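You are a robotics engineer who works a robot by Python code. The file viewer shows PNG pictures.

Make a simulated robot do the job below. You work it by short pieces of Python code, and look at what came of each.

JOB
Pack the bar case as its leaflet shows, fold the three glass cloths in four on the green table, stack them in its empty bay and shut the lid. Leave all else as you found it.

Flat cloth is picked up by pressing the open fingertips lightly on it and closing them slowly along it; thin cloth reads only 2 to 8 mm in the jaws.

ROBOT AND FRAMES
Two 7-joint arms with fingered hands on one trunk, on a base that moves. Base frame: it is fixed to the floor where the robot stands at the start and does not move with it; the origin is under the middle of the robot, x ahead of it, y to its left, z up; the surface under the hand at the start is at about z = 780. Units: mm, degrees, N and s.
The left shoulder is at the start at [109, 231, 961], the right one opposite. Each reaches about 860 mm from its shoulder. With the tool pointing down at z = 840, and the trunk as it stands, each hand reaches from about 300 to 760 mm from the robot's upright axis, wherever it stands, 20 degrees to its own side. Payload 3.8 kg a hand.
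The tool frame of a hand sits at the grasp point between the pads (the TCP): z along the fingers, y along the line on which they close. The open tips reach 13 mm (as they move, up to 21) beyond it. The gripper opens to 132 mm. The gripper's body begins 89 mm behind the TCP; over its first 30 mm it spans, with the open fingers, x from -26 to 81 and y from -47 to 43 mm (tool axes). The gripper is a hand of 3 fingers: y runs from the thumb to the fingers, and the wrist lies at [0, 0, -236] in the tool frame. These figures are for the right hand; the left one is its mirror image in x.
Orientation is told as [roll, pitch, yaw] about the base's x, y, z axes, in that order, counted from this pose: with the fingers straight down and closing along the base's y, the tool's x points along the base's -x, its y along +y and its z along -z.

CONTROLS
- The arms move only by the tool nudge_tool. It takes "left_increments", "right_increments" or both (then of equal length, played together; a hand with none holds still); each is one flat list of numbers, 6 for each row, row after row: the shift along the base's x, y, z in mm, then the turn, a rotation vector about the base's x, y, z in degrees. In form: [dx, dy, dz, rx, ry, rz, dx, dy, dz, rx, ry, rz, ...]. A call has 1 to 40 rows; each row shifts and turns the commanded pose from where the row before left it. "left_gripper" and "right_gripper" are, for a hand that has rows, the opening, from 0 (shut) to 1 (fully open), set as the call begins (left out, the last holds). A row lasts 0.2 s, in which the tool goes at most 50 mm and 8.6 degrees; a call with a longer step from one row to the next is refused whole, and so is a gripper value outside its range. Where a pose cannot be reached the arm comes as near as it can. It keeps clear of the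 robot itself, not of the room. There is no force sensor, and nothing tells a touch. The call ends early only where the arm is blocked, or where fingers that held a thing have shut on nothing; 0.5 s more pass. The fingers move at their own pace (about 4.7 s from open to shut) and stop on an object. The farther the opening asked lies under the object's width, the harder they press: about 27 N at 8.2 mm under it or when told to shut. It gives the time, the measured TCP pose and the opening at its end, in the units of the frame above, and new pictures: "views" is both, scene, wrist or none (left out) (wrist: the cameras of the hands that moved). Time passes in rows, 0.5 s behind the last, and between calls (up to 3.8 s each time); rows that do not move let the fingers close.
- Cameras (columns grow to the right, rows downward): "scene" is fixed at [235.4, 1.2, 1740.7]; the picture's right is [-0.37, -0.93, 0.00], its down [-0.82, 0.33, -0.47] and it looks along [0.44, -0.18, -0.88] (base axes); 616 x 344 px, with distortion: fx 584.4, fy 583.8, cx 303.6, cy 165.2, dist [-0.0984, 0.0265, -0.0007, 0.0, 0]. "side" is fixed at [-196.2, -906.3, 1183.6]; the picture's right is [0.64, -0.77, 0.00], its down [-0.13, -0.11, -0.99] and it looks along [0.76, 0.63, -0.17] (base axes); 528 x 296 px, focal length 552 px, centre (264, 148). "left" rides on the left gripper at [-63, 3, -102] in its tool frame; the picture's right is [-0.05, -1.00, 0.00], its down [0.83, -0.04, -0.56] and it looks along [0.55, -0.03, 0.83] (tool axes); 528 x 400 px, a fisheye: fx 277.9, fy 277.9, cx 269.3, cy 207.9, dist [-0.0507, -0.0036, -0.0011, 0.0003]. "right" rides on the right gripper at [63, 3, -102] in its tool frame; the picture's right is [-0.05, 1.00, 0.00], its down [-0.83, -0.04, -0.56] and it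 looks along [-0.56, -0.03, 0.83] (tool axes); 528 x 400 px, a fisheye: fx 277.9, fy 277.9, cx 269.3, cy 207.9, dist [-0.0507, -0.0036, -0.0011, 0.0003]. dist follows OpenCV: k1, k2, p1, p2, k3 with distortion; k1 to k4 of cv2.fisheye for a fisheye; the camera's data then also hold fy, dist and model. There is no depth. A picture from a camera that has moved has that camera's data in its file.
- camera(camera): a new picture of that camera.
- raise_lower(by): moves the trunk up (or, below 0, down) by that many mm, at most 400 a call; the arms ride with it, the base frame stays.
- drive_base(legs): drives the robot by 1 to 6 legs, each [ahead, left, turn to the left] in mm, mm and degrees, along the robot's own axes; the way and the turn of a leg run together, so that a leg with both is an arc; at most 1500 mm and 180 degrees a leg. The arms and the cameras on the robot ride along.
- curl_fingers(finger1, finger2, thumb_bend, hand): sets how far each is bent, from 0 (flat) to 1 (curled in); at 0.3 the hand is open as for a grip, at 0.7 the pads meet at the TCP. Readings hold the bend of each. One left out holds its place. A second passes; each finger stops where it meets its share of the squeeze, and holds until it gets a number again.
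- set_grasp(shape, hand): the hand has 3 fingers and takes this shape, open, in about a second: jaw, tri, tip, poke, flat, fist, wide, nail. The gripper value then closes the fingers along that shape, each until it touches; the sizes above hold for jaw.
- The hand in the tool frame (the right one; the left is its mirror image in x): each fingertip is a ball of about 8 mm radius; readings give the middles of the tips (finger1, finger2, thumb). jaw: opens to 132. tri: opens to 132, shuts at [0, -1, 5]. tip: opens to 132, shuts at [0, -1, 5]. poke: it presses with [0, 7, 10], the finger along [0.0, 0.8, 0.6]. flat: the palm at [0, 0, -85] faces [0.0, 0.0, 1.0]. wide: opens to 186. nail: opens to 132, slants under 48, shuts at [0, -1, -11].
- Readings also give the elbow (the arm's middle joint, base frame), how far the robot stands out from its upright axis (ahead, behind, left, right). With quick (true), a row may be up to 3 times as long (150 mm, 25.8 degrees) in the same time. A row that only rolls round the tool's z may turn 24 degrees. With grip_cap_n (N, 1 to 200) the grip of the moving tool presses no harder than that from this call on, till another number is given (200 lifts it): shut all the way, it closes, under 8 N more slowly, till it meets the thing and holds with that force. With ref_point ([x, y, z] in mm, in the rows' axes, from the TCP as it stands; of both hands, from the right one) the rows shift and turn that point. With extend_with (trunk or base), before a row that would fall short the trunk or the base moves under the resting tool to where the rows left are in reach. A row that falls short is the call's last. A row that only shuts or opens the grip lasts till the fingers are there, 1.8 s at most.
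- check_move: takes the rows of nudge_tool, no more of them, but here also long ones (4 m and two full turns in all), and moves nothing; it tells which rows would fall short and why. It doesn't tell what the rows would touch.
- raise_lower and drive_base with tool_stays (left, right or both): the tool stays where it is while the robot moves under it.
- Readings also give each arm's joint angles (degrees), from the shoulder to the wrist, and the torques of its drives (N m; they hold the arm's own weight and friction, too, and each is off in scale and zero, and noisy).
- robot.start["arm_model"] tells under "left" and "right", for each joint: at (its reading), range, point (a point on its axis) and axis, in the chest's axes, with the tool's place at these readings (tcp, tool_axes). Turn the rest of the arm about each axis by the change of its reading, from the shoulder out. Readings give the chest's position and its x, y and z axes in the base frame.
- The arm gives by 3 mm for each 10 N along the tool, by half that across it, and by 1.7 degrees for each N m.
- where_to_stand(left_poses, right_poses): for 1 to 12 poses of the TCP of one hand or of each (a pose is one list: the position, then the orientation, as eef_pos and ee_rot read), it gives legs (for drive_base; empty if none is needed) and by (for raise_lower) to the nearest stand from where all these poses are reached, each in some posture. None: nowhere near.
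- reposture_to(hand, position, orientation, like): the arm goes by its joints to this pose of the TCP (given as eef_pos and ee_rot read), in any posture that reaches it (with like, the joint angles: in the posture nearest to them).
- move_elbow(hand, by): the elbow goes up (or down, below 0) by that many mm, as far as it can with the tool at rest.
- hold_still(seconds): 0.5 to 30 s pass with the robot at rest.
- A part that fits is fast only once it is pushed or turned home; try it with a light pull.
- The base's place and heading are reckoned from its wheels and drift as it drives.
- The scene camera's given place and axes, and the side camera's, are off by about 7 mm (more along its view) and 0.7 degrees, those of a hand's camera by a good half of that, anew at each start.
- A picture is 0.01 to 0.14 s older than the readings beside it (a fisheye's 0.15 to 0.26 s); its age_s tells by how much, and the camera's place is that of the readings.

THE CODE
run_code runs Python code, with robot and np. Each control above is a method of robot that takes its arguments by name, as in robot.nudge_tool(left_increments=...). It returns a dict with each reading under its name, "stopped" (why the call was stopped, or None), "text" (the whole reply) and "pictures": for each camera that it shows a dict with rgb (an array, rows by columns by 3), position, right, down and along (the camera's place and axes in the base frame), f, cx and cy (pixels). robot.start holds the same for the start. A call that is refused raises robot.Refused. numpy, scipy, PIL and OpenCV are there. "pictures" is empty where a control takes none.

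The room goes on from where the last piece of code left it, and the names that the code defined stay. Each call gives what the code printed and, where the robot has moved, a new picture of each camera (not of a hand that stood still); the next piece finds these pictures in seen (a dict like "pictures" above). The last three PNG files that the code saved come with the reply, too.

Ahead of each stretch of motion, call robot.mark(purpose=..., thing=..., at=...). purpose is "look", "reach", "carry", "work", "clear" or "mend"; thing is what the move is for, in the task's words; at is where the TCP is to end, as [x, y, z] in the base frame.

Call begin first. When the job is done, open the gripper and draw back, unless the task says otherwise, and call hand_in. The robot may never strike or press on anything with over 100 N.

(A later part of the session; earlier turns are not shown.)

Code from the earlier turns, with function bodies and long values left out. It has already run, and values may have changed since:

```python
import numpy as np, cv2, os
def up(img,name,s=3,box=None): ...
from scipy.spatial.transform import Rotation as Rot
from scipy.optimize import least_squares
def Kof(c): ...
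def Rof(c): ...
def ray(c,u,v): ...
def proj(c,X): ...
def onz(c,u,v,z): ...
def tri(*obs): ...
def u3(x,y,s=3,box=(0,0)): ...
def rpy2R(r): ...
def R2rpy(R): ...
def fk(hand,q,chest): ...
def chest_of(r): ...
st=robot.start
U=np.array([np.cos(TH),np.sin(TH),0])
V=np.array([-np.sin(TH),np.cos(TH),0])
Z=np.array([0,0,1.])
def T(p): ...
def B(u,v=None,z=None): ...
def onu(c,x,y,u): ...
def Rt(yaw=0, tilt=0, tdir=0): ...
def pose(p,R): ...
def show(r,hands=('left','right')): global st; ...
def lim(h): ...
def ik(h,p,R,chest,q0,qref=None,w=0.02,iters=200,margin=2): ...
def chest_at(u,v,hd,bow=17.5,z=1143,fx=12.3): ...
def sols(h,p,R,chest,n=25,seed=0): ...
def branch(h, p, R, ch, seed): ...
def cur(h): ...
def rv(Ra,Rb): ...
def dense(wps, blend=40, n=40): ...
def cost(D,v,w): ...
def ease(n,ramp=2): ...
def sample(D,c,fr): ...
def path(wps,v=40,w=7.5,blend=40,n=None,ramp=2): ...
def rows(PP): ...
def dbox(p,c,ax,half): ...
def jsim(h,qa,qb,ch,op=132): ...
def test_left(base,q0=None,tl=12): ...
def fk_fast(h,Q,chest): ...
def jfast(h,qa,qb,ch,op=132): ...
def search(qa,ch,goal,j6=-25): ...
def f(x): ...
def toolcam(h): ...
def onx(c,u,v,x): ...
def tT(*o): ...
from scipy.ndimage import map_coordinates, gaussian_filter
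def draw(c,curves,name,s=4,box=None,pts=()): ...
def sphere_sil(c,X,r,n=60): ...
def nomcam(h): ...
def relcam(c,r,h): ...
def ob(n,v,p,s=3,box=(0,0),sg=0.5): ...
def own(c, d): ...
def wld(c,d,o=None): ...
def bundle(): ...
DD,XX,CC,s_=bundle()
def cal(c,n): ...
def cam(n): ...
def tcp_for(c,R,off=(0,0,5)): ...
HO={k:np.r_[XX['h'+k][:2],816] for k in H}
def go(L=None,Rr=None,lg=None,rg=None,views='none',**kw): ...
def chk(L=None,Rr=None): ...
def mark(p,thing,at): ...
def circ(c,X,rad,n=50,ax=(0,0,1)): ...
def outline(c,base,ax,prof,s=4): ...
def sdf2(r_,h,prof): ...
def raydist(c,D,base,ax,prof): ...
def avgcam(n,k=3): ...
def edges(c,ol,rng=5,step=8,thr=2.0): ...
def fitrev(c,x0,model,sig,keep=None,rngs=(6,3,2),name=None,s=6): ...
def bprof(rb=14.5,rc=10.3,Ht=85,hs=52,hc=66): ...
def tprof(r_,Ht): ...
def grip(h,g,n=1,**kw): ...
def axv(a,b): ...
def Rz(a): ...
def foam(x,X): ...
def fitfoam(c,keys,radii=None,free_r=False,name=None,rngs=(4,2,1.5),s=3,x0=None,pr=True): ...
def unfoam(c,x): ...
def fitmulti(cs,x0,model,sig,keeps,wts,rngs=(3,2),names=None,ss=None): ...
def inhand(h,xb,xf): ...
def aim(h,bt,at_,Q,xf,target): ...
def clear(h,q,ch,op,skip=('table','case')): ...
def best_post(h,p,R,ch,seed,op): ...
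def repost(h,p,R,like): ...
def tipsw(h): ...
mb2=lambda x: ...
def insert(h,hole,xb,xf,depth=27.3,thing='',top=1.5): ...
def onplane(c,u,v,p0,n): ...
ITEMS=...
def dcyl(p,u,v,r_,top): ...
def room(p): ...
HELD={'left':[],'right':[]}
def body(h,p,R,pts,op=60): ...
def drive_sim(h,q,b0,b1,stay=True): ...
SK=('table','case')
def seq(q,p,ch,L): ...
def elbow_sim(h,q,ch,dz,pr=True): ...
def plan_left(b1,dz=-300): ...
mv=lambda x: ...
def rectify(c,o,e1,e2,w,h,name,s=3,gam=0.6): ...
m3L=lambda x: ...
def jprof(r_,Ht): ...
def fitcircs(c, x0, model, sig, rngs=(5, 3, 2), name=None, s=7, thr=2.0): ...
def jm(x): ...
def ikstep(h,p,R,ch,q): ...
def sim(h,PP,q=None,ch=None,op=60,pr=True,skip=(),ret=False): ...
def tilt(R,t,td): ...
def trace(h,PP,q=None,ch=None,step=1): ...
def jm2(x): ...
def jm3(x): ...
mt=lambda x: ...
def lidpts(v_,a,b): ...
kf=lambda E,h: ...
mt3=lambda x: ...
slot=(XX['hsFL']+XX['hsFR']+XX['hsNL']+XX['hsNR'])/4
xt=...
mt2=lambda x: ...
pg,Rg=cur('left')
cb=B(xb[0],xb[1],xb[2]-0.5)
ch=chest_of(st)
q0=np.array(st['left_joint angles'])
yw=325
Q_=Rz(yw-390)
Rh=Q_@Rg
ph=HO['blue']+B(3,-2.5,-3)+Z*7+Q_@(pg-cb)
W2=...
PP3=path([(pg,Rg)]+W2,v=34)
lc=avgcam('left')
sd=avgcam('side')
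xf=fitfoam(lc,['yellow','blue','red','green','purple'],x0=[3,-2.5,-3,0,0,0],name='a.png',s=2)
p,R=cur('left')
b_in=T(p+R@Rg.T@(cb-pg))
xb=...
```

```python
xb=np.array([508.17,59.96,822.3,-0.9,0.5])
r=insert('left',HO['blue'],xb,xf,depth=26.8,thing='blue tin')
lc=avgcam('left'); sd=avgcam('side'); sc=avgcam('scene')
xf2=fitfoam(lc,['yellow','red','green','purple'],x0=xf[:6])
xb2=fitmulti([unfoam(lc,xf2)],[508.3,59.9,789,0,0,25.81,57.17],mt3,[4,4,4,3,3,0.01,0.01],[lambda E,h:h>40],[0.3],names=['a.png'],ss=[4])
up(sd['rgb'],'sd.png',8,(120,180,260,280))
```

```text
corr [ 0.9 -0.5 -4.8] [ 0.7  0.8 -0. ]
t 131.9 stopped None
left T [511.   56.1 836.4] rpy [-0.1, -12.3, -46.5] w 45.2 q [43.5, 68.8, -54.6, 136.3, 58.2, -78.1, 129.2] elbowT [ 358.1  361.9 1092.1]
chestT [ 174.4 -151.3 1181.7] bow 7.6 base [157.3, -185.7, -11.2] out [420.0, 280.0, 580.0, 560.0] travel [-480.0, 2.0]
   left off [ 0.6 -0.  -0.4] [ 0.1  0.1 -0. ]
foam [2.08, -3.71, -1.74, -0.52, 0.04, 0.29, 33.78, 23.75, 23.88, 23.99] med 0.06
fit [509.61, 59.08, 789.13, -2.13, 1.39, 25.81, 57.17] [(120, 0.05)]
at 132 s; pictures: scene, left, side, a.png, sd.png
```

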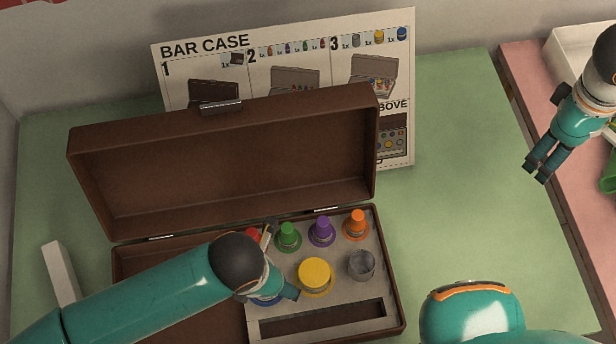

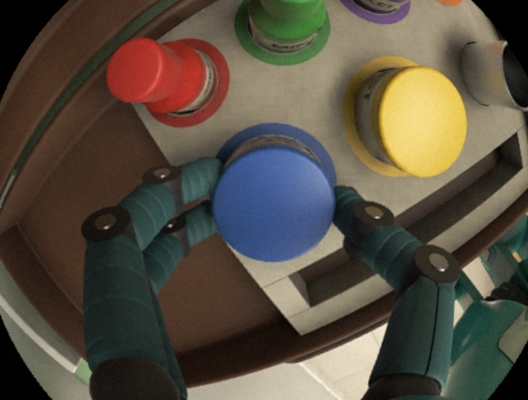

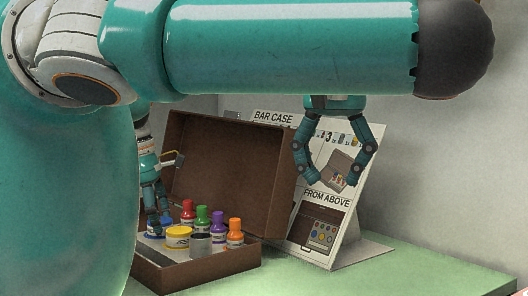

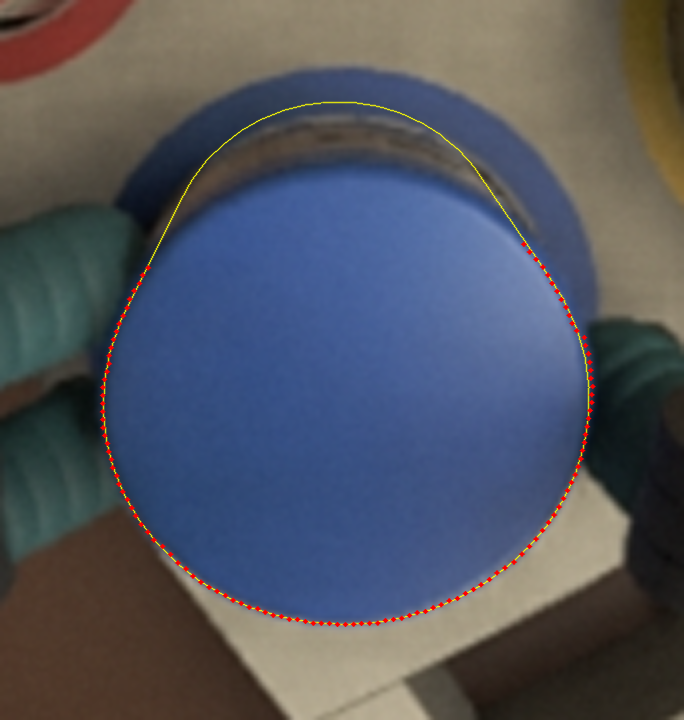

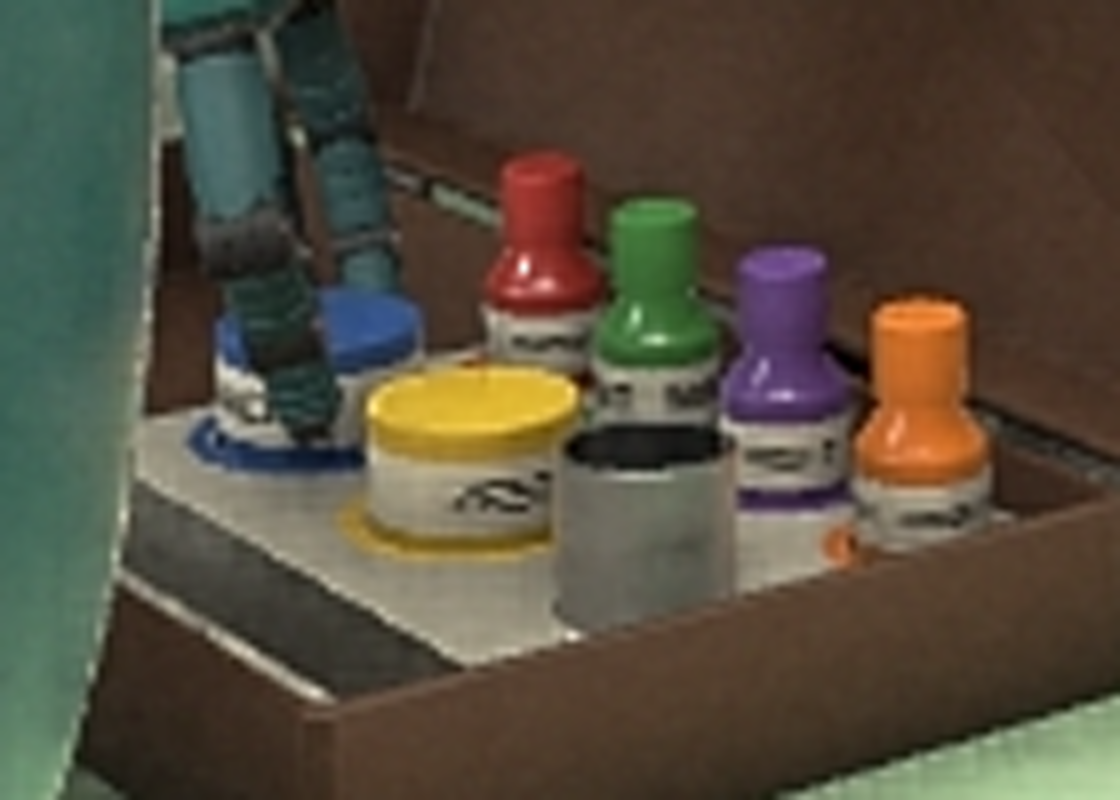

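```python
ch=chest_of(st); q0=np.array(st['left_joint angles']); p0,R0=cur('left'); HELD['left']=[]; ITEMS['blue']=(508.3,60,26,847)
dirv=lambda a:U*np.cos(np.radians(a))+V*np.sin(np.radians(a))
bc=B(546.8+2,380.4,0); Rg=Rt(376.2,5,16.2); pg=tcp_for(bc+dirv(16.2)*36+Z*820.5,Rg); pre=pg+Z*48
W1=[(p0+Z*42+U*2,R0,20),(B(535,200,892),Rt(345,6,-10)),(B(565,365,888),Rt(374,5,16),30),(pre,Rg)]
PP=path([(p0,R0)]+W1); q=sim('left',PP,q0,ch,op=54,skip=SK); t=chk(PP)
q=sim('left',path([(pre,Rg),(pg,Rg)],v=20),q,ch,op=46,skip=SK)
cb=bc+Z*779.5; ITEMS['bar']=(0,0,.1,0); HELD['left']=[(Rg.T@(cb+dirv(16.2)*s+Z*z-pg),15) for s in(-85,-40,0,40,85) for z in (12,38)]
Q_=Rz(270-376.2); Rh=Q_@Rg; ph=slot+B(2.5,-3,-1)+Z*8+Q_@(pg-cb)
W2=[(pg+Z*75,Rg,40),(B(540,330,912),Rz(-25)@Rg),(B(485,130,925),Rz(-80)@Rg),(ph+Z*45+V*10+U*5,Rh,25),(ph,Rh)]
PP3=path([(pg,Rg)]+W2,v=34); q=sim('left',PP3,q,ch,op=28,skip=('table',))
q=sim('left',path([(ph,Rh),(ph-Z*35,Rh)]),q,ch,op=38,skip=SK)
ITEMS['bar']=None; HELD['left']=[]
```

```text
left 12 rows err 0.0 q [ 35.  94. -44.  93.  92. -67. 117.] elb [ 279.  405. 1199.] margin [100.  49.  94.   5.  72.  34.  42.] dq 7 {'lid': (36, 'cam', 8), 'yellow': (15, 'fing', 1), 'blue': (0, 'fing', 1), 'bar': (33, 'fing', 12), 'br': (15, 'fing', 1)}
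every row is in reach
left fingertips at the last pose, as now bent (base frame): [[659.0, 298.0, 870.0], [635.0, 296.0, 868.0], [652.0, 235.0, 870.0]]
left 4 rows err 0.0 q [ 33.  89. -46.  90.  88. -64. 117.] elb [ 286.  404. 1172.] margin [ 99.  54. 101.  51.  73.  48.  55.] dq 2 {'lid': (37, 'fing', 4), 'bar': (8, 'fing', 3)}
left 21 rows err 0.0 q [ 61.  47. -65. 139.  68. -94.  99.] elb [ 460.  258. 1066.] margin [98. 42. 82.  1. 68. 18. 55.] dq 7 {'case': (-15, 'held', 21), 'lid': (25, 'held', 6), 'yellow': (22, 'fing', 21), 'blue': (24, 'held', 20), 'jigger': (24, 'fing', 21)}
left 1 rows err 0.0 q [ 57.  46. -68. 136.  62. -92.  96.] elb [ 449.  260. 1048.] margin [113.  69.  79.   8. 102.  23.  76.] dq 0 {'yellow': (2, 'fing', 1), 'blue': (25, 'held', 1), 'jigger': (7, 'fing', 1)}
at 132 s; pictures: scene, side
```

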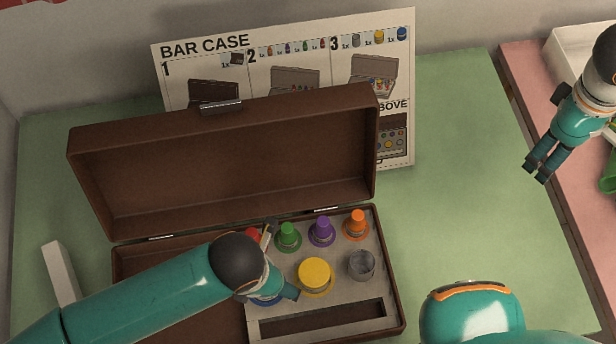

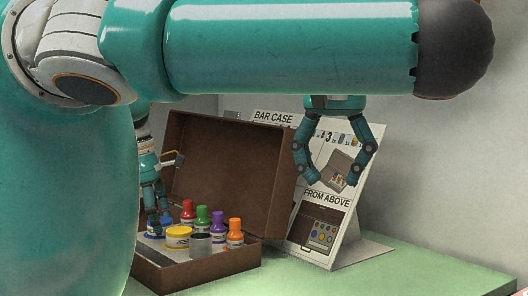

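```python
Rg=Rt(376.2); pg=tcp_for(bc+dirv(16.2)*38+Z*820.5,Rg); pre=pg+Z*48
W1=[(p0+Z*42+U*2,R0,20),(B(535,200,892),Rt(345,6,-10)),(B(565,365,888),Rt(374,1,16),30),(pre,Rg)]
PP=path([(p0,R0)]+W1); q=sim('left',PP,q0,ch,op=54,skip=SK); t=chk(PP)
if 'every row' in t:
    mark('clear','blue tin',p0+Z*42)
    grip('left',0.425)
    p0,R0=cur('left'); PP=path([(p0,R0)]+W1)
    mark('reach','white box',pg)
    r=go(PP,None)
    lc=avgcam('left'); up(lc['rgb'],'lc.png',2)
```

```text
left 12 rows err 0.0 q [ 39.  90. -45.  87.  93. -75. 114.] elb [ 296.  402. 1184.] margin [102.  51.  94.   5.  71.  34.  42.] dq 8 {'lid': (32, 'cam', 8), 'yellow': (15, 'fing', 1), 'blue': (0, 'fing', 1), 'bar': (34, 'fing', 12), 'br': (15, 'fing', 1)}
every row is in reach
left fingertips at the last pose, as now bent (base frame): [[661.0, 298.0, 869.0], [637.0, 296.0, 869.0], [654.0, 235.0, 870.0]]
t 133.0 stopped None
left T [510.9  56.2 837.2] rpy [0.0, -12.3, -46.5] w 54.8 q [43.5, 68.9, -54.5, 136.4, 58.2, -78.1, 129.3] elbowT [ 358.1  361.9 1092.1]
chestT [ 174.3 -151.3 1181.8] bow 7.6 base [157.3, -185.7, -11.2] out [420.0, 280.0, 580.0, 560.0] travel [-480.0, 2.0]
  tips [[-12.1, 34.9, 4.2], [12.0, 35.8, 5.0], [-0.3, -37.1, 3.8]]
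t 135.9 stopped None
left T [585.3 391.5 873. ] rpy [0.2, 0.2, 4.7] w 55.4 q [40.3, 89.7, -46.1, 87.3, 92.9, -75.0, 114.0] elbowT [ 297.   401.4 1186. ]
chestT [ 174.3 -151.4 1181.7] bow 7.6 base [157.3, -185.7, -11.2] out [480.0, 280.0, 620.0, 560.0] travel [-480.0, 2.0]
   left off [ 0.   0.4 -0.5] [ 0.2  0.2 -0. ]
at 136 s; pictures: scene, left, side, lc.png
```

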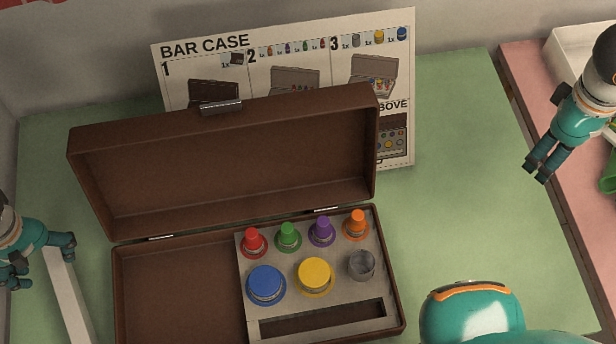

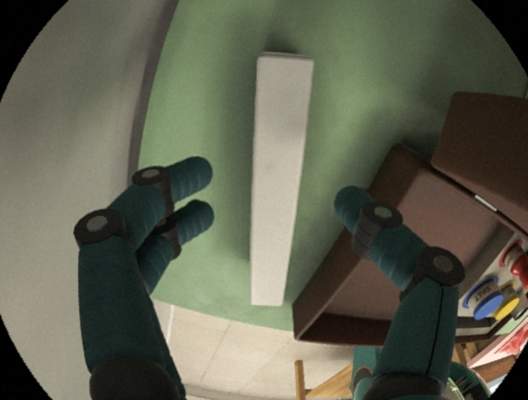

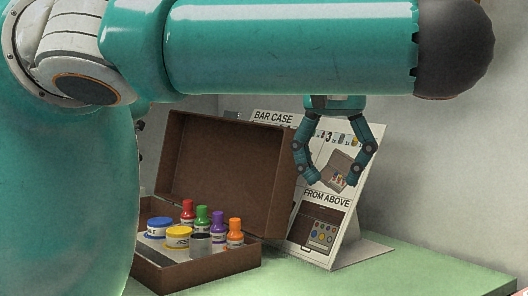

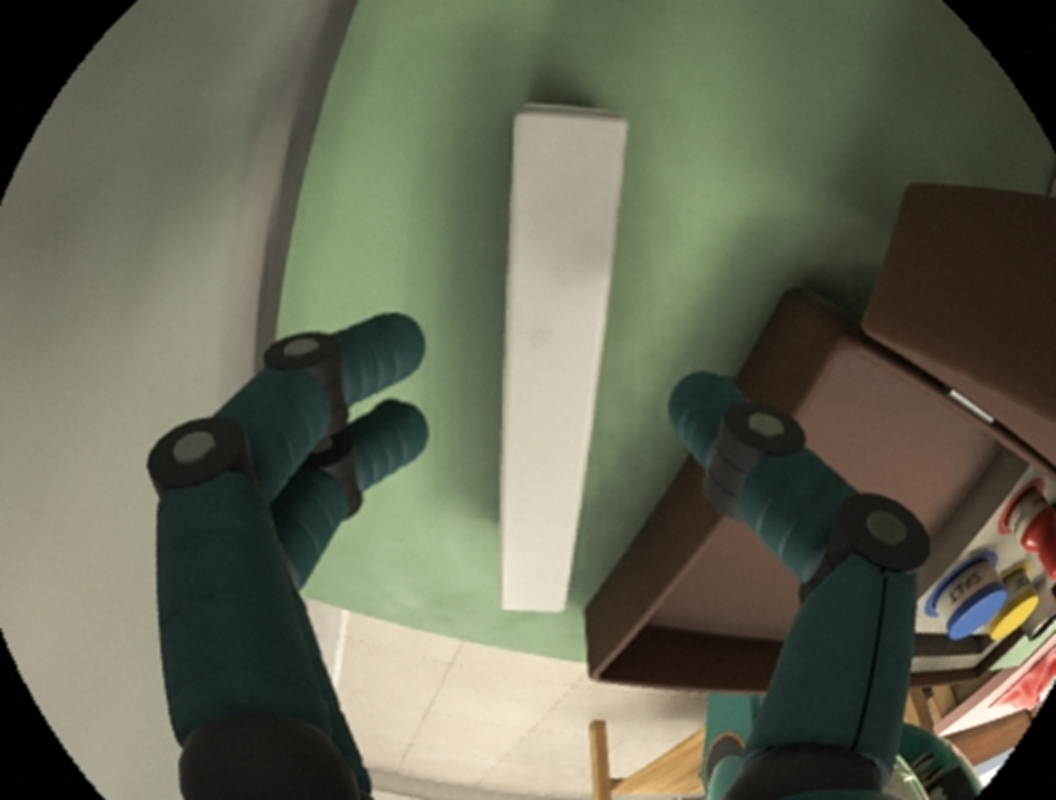

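```python
def boxframe(x):
    # x: u,v,z(top centre),yaw,pitch,roll
    a=dirv(x[3]); b=np.cross(Z,a); Q=np.array([a,b,Z]).T@Rot.from_euler('yx',[x[4],x[5]],degrees=True).as_matrix()
    return B(*x[:3]),Q
def rect_pts(x,L,W,n=120,dz=0):
    o,Q=boxframe(x); c=[(L/2,W/2),(-L/2,W/2),(-L/2,-W/2),(L/2,-W/2),(L/2,W/2)]; out=[]
    for a,b in zip(c[:-1],c[1:]):
        m=max(8,int(n*np.linalg.norm(np.subtract(a,b))/L)); out.append(np.array([o+Q@np.r_[np.array(a)+(np.array(b)-a)*t,dz] for t in np.linspace(0,1,m,endpoint=False)]))
    return np.concatenate(out)
def fitrect(c,x0,sig,rngs=(6,3,2),name=None,s=2,keep=None,thr=4):
    x=np.array(x0,float); x0=x.copy(); sig=np.array(sig,float); o_=np.array(c['position'])
    for rg in rngs:
        ol=proj(c,rect_pts(x,x[6],x[7],400)); E=edges(c,ol,rg,6,thr=thr); 
        if keep is not None: E=E[keep(E)]
        D=np.array([ray(c,*e) for e in E])
        def res(x):
            o,Q=boxframe(x); n=Q[:,2]; t=((o-o_)@n/(D@n)); X=(o_+D*t[:,None]-o)@Q
            a=np.abs(X[:,0])-x[6]/2; b=np.abs(X[:,1])-x[7]/2; g=np.abs(D@n)
            d=np.where(a*g>b,a*g,b)*150/t/0.25
            return np.r_[np.sign(d)*np.sqrt(np.log1p(d**2)),(x-x0)/sig]
        so=least_squares(res,x); x=so.x
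    print('rect',x.round(2).tolist(),len(E),'med %.2f'%(np.median(np.abs(so.fun[:len(E)]))*0.25))
    if name: draw(c,[proj(c,rect_pts(x,x[6],x[7]))],name,s,pts=[E])
    return x
xr=fitrect(lc,[549,380.4,830,16.2,0,0,195,27],[6,6,1.5,3,.2,.2,3,2],name='a.png',s=3)
```

```text
rect [550.62, 379.55, 830.23, 16.14, -0.09, -0.01, 195.36, 28.44] 153 med 0.09
at 136 s; pictures: a.png
```

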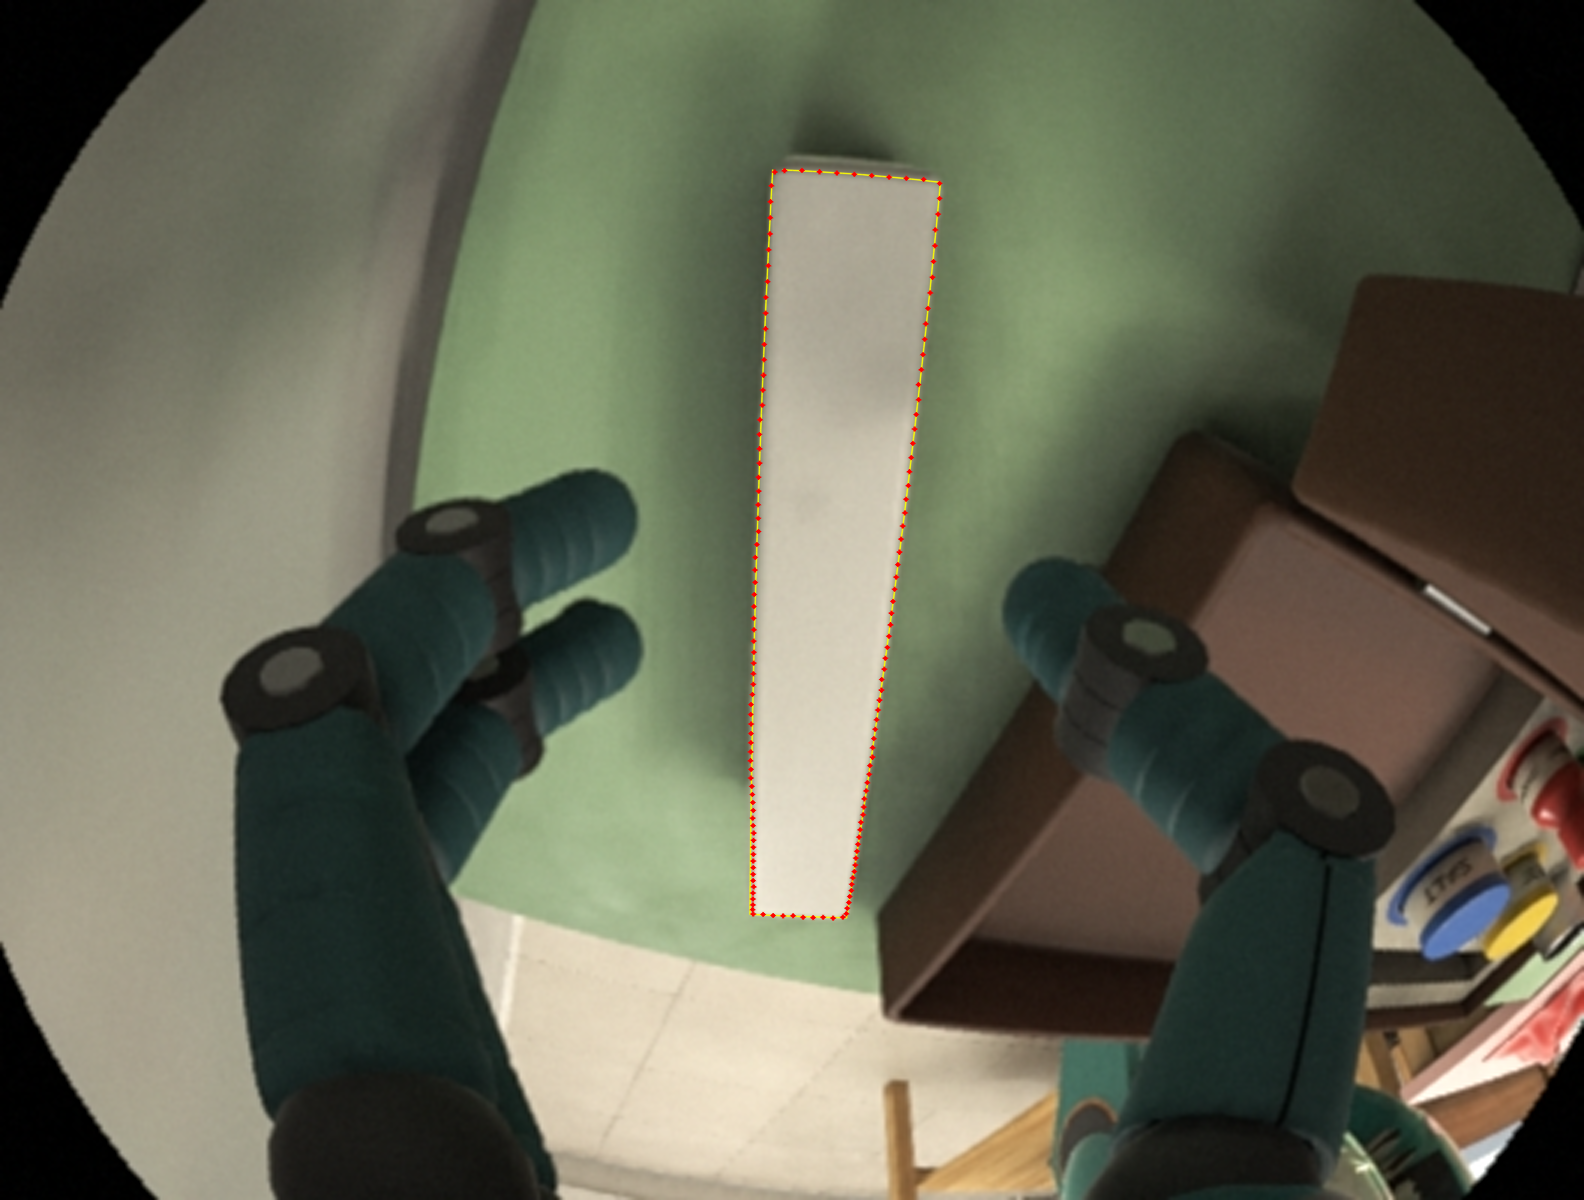

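```python
Rg=Rt(376.1); pg=tcp_for(B(xr[0],xr[1],819.0)+dirv(16.1)*38,Rg); p,R=cur('left')
PP=path([(p,R),(pg+Z*26,Rg,8),(pg,Rg)],v=17,w=5); t=chk(PP)
lc0=lc; xr0=xr.copy()
if 'every row' in t:
    mark('reach','white box',pg); go(PP,None,lg=0.31)
    lc=avgcam('left'); xr=fitrect(lc,xr0,[3,3,5,2,.3,.2,0.01,1],name='a.png',s=2)
    p,R=cur('left'); print('box in tool',R.T@(B(*xr[:3])-p))
```

```text
every row is in reach
left fingertips at the last pose, as now bent (base frame): [[662.0, 301.0, 819.0], [638.0, 300.0, 819.0], [656.0, 228.0, 820.0]]
t 137.0 stopped None
left T [586.9 389.8 823.6] rpy [0.0, -0.2, 4.6] w 40.9 q [37.7, 85.2, -47.6, 84.5, 89.5, -70.4, 113.9] elbowT [ 303.5  398.6 1159. ]
chestT [ 174.5 -151.4 1181.7] bow 7.6 base [157.3, -185.7, -11.2] out [480.0, 280.0, 610.0, 560.0] travel [-480.0, 2.0]
   left off [-0.3 -0.3 -0.4] [ 0.  -0.2 -0. ]
rect [550.82, 379.29, 830.74, 16.19, -0.92, -0.03, 195.36, 27.18] 152 med 0.10
box in tool [37.5 -0.1 -7.3]
at 137 s; pictures: scene, left, side, a.png
```

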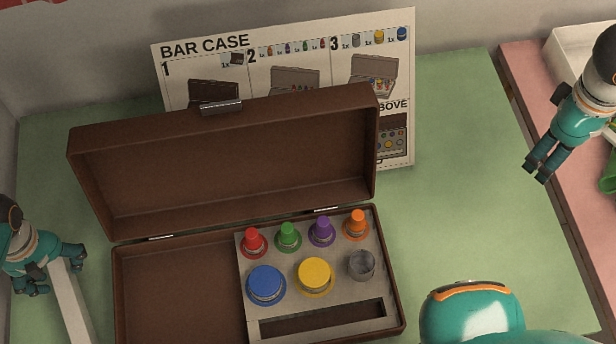

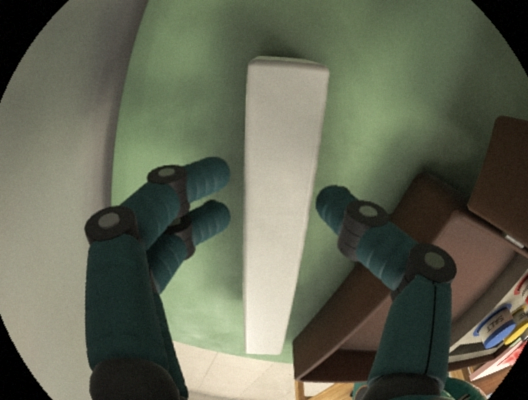

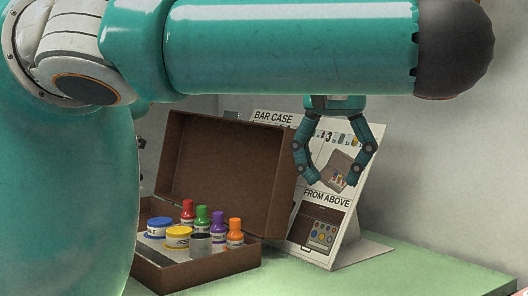

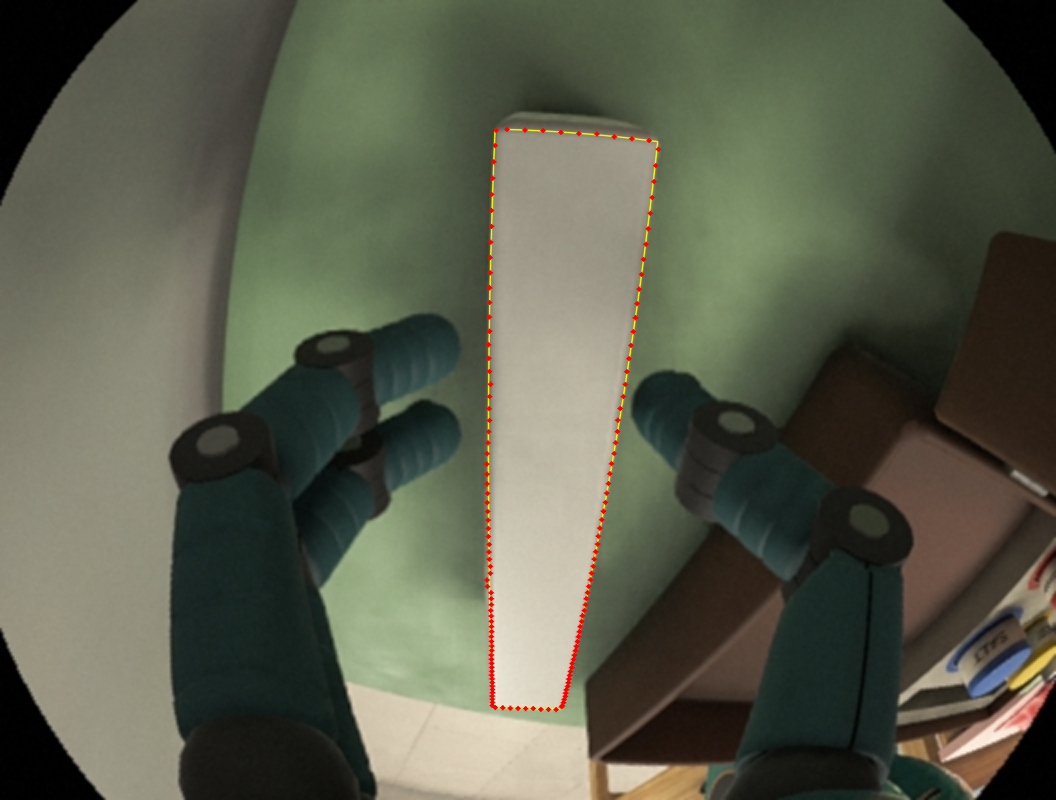

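```python
grip('left',0.0,grip_cap_n=22)
lc=avgcam('left'); lcg=lc; xr=fitrect(lc,[550.8,379.3,830.5,16.2,0,0,195.4,28],[3,3,3,2,.1,.2,0.01,1],name='a.png',s=2)
pg,Rg=cur('left'); ch=chest_of(st); q0=np.array(st['left_joint angles'])
cb=B(xr[0],xr[1],779.5); ITEMS['bar']=(0,0,.1,0); HELD['left']=[(Rg.T@(cb+dirv(xr[3])*s+Z*z-pg),15) for s in(-85,-40,0,40,85) for z in (12,38)]
Q_=Rz(-90-xr[3]); Rh=Q_@Rg; ph=slot+B(2.3,-3,-1)+Z*11+Q_@(pg-cb); print(T(ph))
W2=[(pg+Z*78,Rg,40),(B(545,325,912),Rz(-25)@Rg),(B(505,110,925),Rz(-82)@Rg),(ph+Z*36+V*8+U*3,Rh,25),(ph,Rh)]
PP3=path([(pg,Rg)]+W2,v=32); q=sim('left',PP3,q0,ch,op=28,skip=('table',)); t=chk(PP3)
for a,b in PP3:
    X=np.array([T(a+b@l) for l,_ in HELD['left']]); print(T(a).round(0),X[0].round(0),X[8].round(0))
```

```text
t 138.4 stopped None
left T [586.9 390.  823.8] rpy [0.0, -0.3, 4.6] w 25.4 q [37.7, 85.3, -47.6, 84.6, 89.4, -70.4, 113.9] elbowT [ 303.5  398.6 1159. ]
chestT [ 174.5 -151.3 1181.7] bow 7.6 base [157.3, -185.7, -11.2] out [480.0, 280.0, 610.0, 560.0] travel [-480.0, 2.0]
  tips [[-12.2, 20.2, 4.6], [11.8, 19.9, 4.5], [0.0, -20.3, 4.0]]
rect [550.53, 380.59, 831.26, 16.48, -0.15, -0.03, 195.4, 27.76] 152 med 0.18
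[440.8 -61.1 870.4]
left 22 rows err 0.0 q [ 68.  44. -71. 137.  71. -95. 103.] elb [ 483.  236. 1088.] margin [101.  48.  76.   4.  69.  17.  58.] dq 6 {'case': (-12, 'held', 22), 'lid': (22, 'held', 6), 'yellow': (22, 'held', 17), 'blue': (25, 'held', 21), 'jigger': (24, 'fing', 22), 'br': (25, 'held', 14)}
every row is in reach
left fingertips at the last pose, as now bent (base frame): [[437.0, -164.0, 866.0], [442.0, -140.0, 866.0], [400.0, -144.0, 867.0]]
[587. 390. 824.] [469. 356. 792.] [632. 405. 792.]
[587. 390. 834.] [469. 356. 802.] [632. 405. 802.]
[587. 390. 854.] [469. 356. 822.] [632. 405. 822.]
[585. 387. 884.] [466. 356. 852.] [630. 400. 852.]
[574. 370. 903.] [453. 353. 871.] [621. 378. 871.]
[562. 351. 908.] [439. 349. 876.] [609. 354. 876.]
[551. 331. 911.] [430. 344. 878.] [599. 327. 878.]
[543. 308. 913.] [424. 336. 880.] [590. 298. 880.]
[537. 282. 915.] [422. 325. 882.] [582. 267. 882.]
[532. 255. 916.] [423. 312. 884.] [575. 234. 884.]
[527. 228. 918.] [426. 298. 886.] [567. 202. 886.]
[522. 201. 920.] [431. 283. 887.] [558. 170. 887.]
[517. 174. 921.] [437. 266. 889.] [549. 139. 889.]
[512. 147. 923.] [444. 249. 890.] [539. 108. 890.]
[505. 117. 923.] [450. 227. 891.] [528.  76. 891.]
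[496.  88. 922.] [453. 203. 890.] [515.  45. 890.]
[486.  60. 919.] [452. 177. 887.] [501.  15. 887.]
[475.  31. 916.] [450. 151. 884.] [487. -15. 884.]
[465.   3. 913.] [448. 124. 880.] [473. -44. 880.]
[454. -26. 909.] [447.  97. 877.] [459. -73. 877.]
[444. -52. 899.] [445.  71. 867.] [446. -99. 867.]
[442. -59. 880.] [443.  64. 848.] [ 443. -106.  848.]
[441. -61. 870.] [442.  62. 838.] [ 442. -108.  838.]
at 138 s; pictures: scene, left, side, a.png
```

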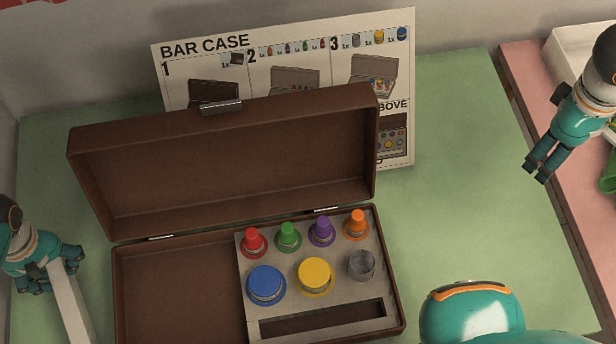

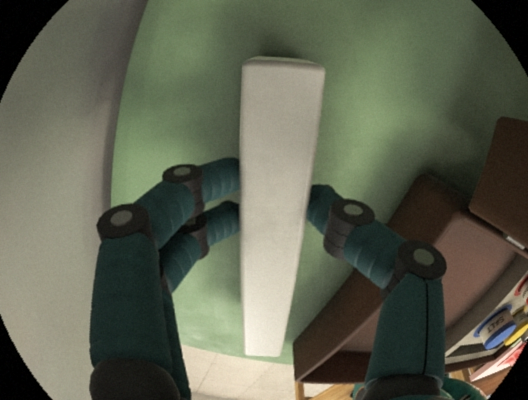

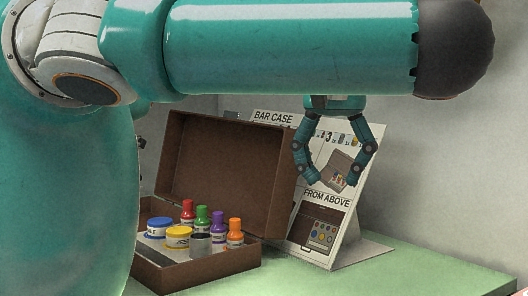

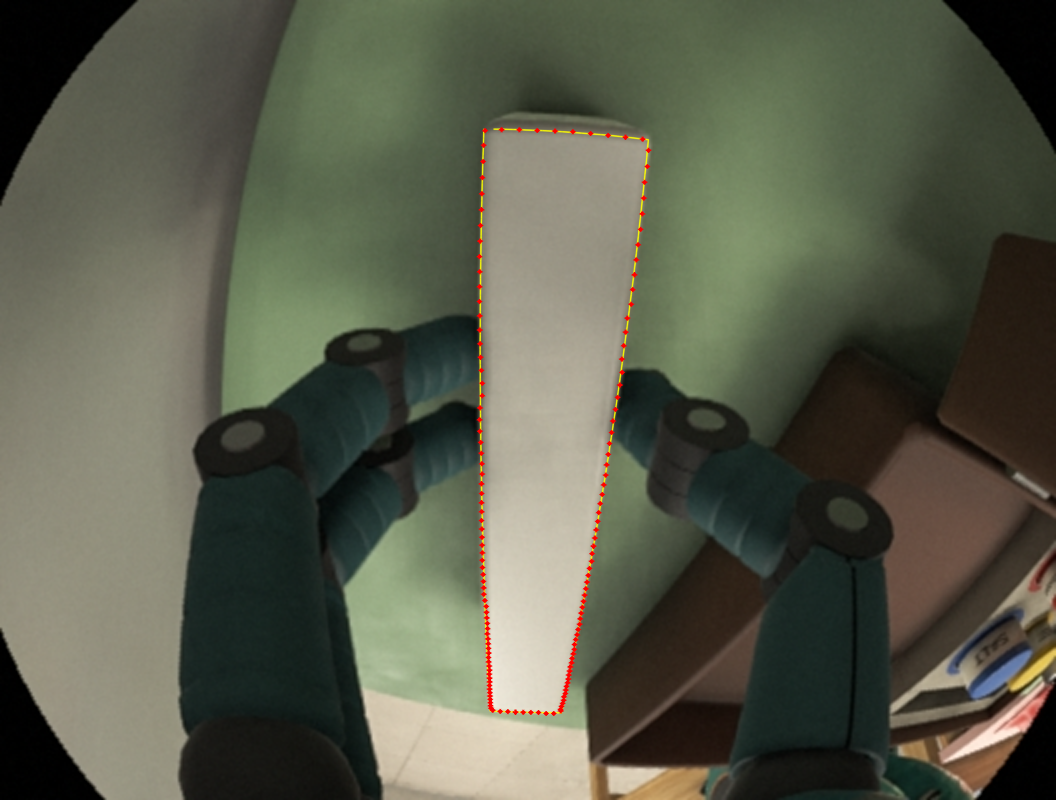

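```python
mark('carry','white box',ph-Z*38); go(PP3,None)
lc=avgcam('left'); sd=avgcam('side'); sc=avgcam('scene')
xf=fitfoam(lc,['yellow','blue','red','green','purple','orange'],x0=[2.3,-3,-1,0,0,0],name='a.png',s=2)
p,R=cur('left'); b_in=T(p+R@Rg.T@(cb-pg)); print('pred',b_in, T(foam(xf,slot)[0]))
up(sd['rgb'],'sd.png',7,(110,180,260,290)); up(sc['rgb'],'sc.png',6,(225,244,415,344))
```

```text
t 143.3 stopped None
left T [440.5 -61.2 871.3] rpy [-0.2, -0.2, -101.8] w 25.4 q [65.9, 43.2, -68.5, 136.7, 70.3, -97.4, 102.4] elbowT [ 479.8  234.3 1078. ]
chestT [ 174.2 -151.5 1181.8] bow 7.6 base [157.3, -185.7, -11.2] out [420.0, 280.0, 450.0, 560.0] travel [-480.0, 2.0]
   left off [-0.2 -0.1  0.9] [0.1 0.2 0.1]
foam [3.35, -4.6, -0.43, -0.45, 0.17, -0.27, 33.78, 33.78, 23.76, 23.75, 23.76, 23.77] med 0.06
pred [441.6 -23.5 827.1] [443.1 -24.2 815.2]
at 143 s; pictures: scene, left, side, a.png, sd.png, sc.png
```

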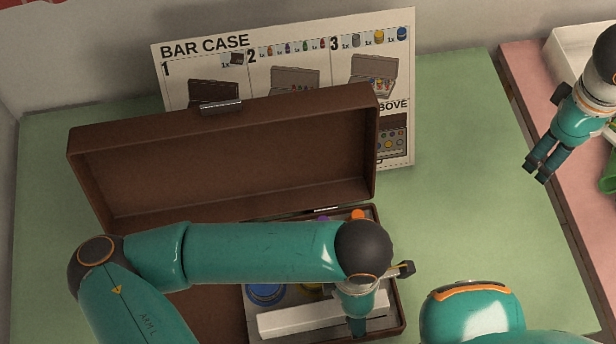

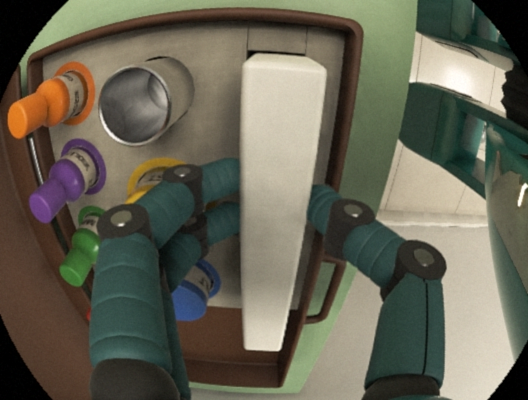

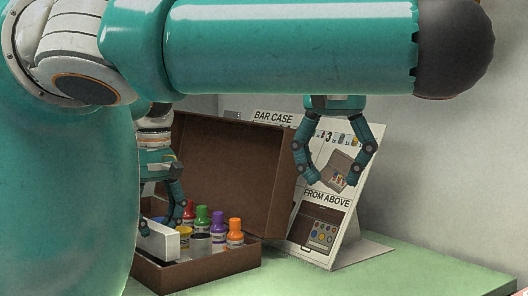

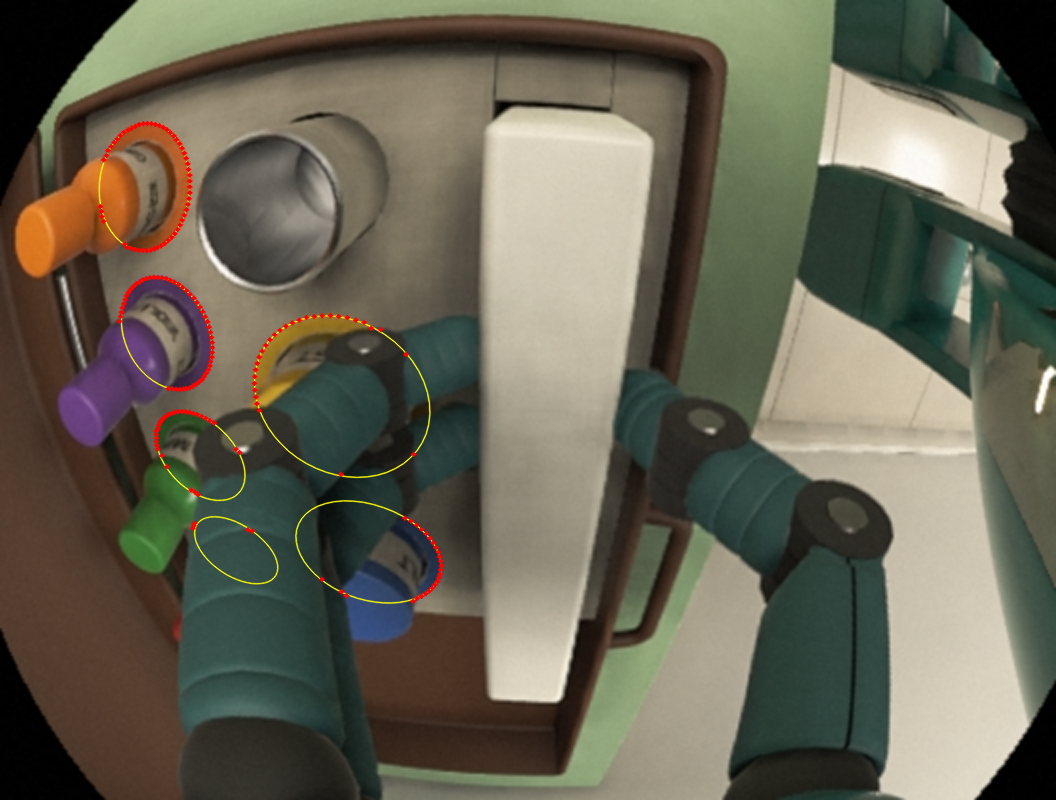

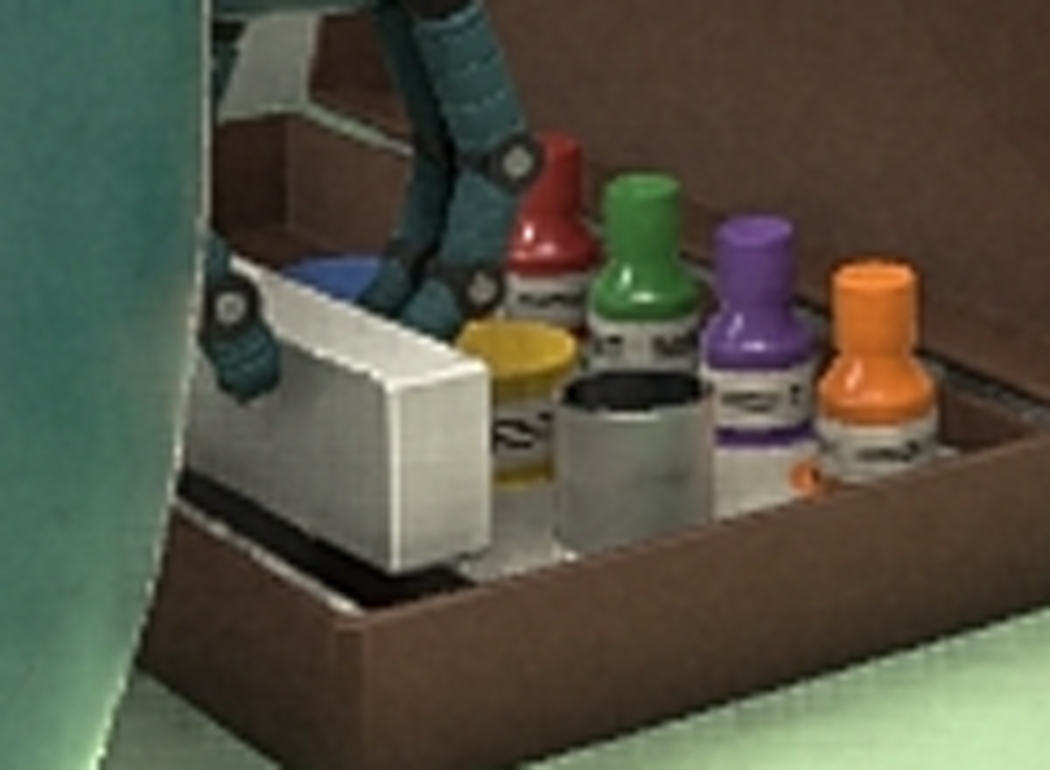

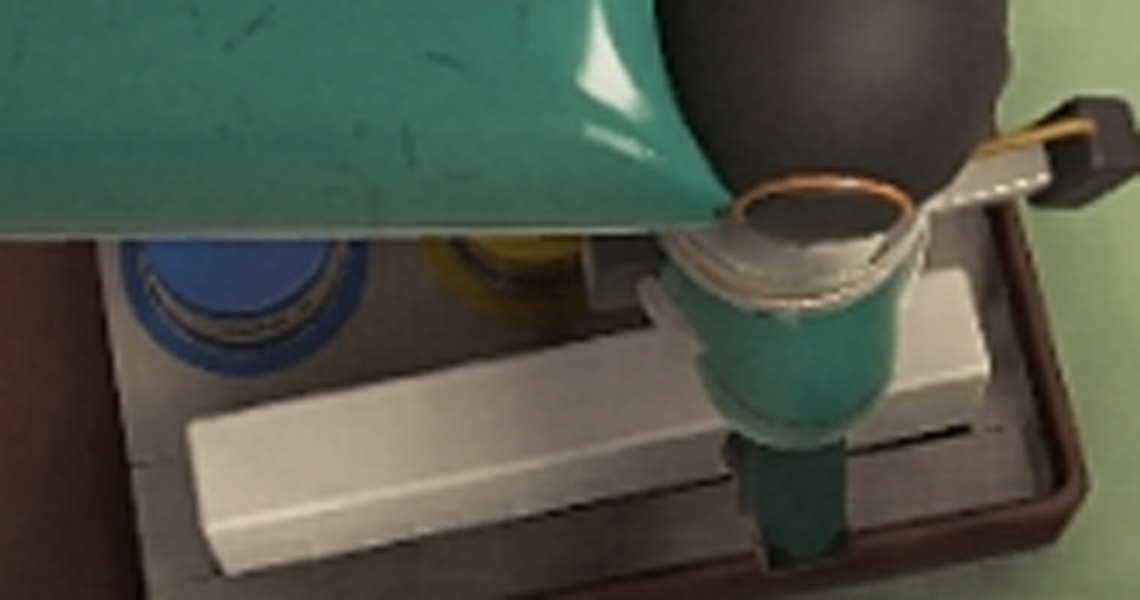

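```python
def box_edges(x,c):
    o,Q=boxframe(x); hx=np.array([x[6]/2,x[7]/2,x[8]/2]); cen=o-Q[:,2]*x[8]/2; pc=Q.T@(np.array(c['position'])-cen); out=[]
    for ax in range(3):
        i,j=[k for k in range(3) if k!=ax]
        for si in(1,-1):
            for sj in(1,-1):
                fi=si*pc[i]>hx[i]; fj=sj*pc[j]>hx[j]
                if fi!=fj: out.append((ax,i,si,j,sj))
    return out
def box_pts(x,ed,ts,ch_=0.35):
    o,Q=boxframe(x); hx=np.array([x[6]/2,x[7]/2,x[8]/2]); cen=o-Q[:,2]*x[8]/2; ax,i,si,j,sj=ed
    L=np.zeros((len(ts),3)); L[:,ax]=np.array(ts)*hx[ax]; L[:,i]=si*(hx[i]-ch_); L[:,j]=sj*(hx[j]-ch_); return cen+L@Q.T
def fitbox(cs,x0,sig,wts,rngs,names,ss):
    x=np.array(x0,float); x0=x.copy(); sig=np.array(sig,float)
    labs=[]
    for c in cs:
        lab=cv2.cvtColor(c['rgb'],cv2.COLOR_RGB2LAB).astype(float)[...,0]; labs.append(gaussian_filter(lab,0.5))
    for rg in rngs:
        obs=[]
        for ci,c in enumerate(cs):
            o,Q=boxframe(x); pc=proj(c,(o-Q[:,2]*x[8]/2)[None])[0]
            for ed in box_edges(x,c):
                ts=np.linspace(-0.85,0.85,24 if ed[0]==0 else 6); P=proj(c,box_pts(x,ed,ts)); P2=proj(c,box_pts(x,ed,ts+0.01)); tg=P2-P; n=np.c_[tg[:,1],-tg[:,0]]; n/=np.linalg.norm(n,axis=1)[:,None]
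                n*=np.sign(((P-pc)*n).sum(1))[:,None]; r_=rg*(1 if ci==0 else 0.5); t=np.arange(-r_,r_+.01,0.1); Qp=P[:,None]+n[:,None]*t[None,:,None]
                f=lambda Qp:map_coordinates(labs[ci],[Qp[...,1],Qp[...,0]],order=1,mode='nearest')
                g=(f(Qp-n[:,None]*0.6)-f(Qp+n[:,None]*0.6)); k=(g*np.exp(-(t/r_)**2*0.3)).argmax(1); ok=(g.max(1)>6)&(k>0)&(k<len(t)-1)
                if ok.any(): obs.append((ci,ed,ts[ok],Qp[np.arange(len(P)),k][ok],n[ok]))
        def res(x):
            d=np.concatenate([((proj(cs[ci],box_pts(x,ed,ts))-E)*n).sum(1)/wts[ci] for ci,ed,ts,E,n in obs])
            return np.r_[np.sign(d)*np.sqrt(np.log1p(d**2)),(x-x0)/sig]
        so=least_squares(res,x,diff_step=None,jac=lambda x:np.array([(res(x+d)-res(x-d))/0.02 for d in np.eye(9)*0.01]).T,max_nfev=20); x=so.x
    print('box',x.round(2).tolist(),'med',np.median(np.abs(so.fun)).round(2))
    for ci,c in enumerate(cs):
        cu=[proj(c,box_pts(x,ed,np.linspace(-1,1,30))) for ed in box_edges(x,c)]; al=np.concatenate(cu)
        sl=proj(c,np.array([a+(b-a)*t for a,b in zip([XX[k] for k in('hsFL','hsFR','hsNR','hsNL')],[XX[k] for k in('hsFR','hsNR','hsNL','hsFL')]) for t in np.linspace(0,1,20)]))
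        draw(c,cu+[(sl,(255,0,255))],names[ci],ss[ci],(*(al.min(0)-20),*(al.max(0)+20)),pts=[o[3] for o in obs if o[0]==ci])
    return x
xbx=fitbox([unfoam(lc,xf),sc,sd],[438.3,-20,877,-90,-2,0,196,28,50],[4,4,4,2,4,2,3,1.5,2],[0.5,0.3,0.3],(6,4,3,2),['a.png','b.png','c.png'],[3,6,10])
o,Q=boxframe(xbx)
for s in(1,-1): print('bottom end',T(o+Q@np.array([s*xbx[6]/2,0,-xbx[8]])))
```

```text
box [437.51, -18.91, 877.66, -89.77, -2.63, -0.34, 198.71, 29.06, 52.38] med 0.56
bottom end [ 437.6 -120.6  829.9]
bottom end [436.8  77.9 820.8]
at 143 s; pictures: a.png, b.png, c.png
```

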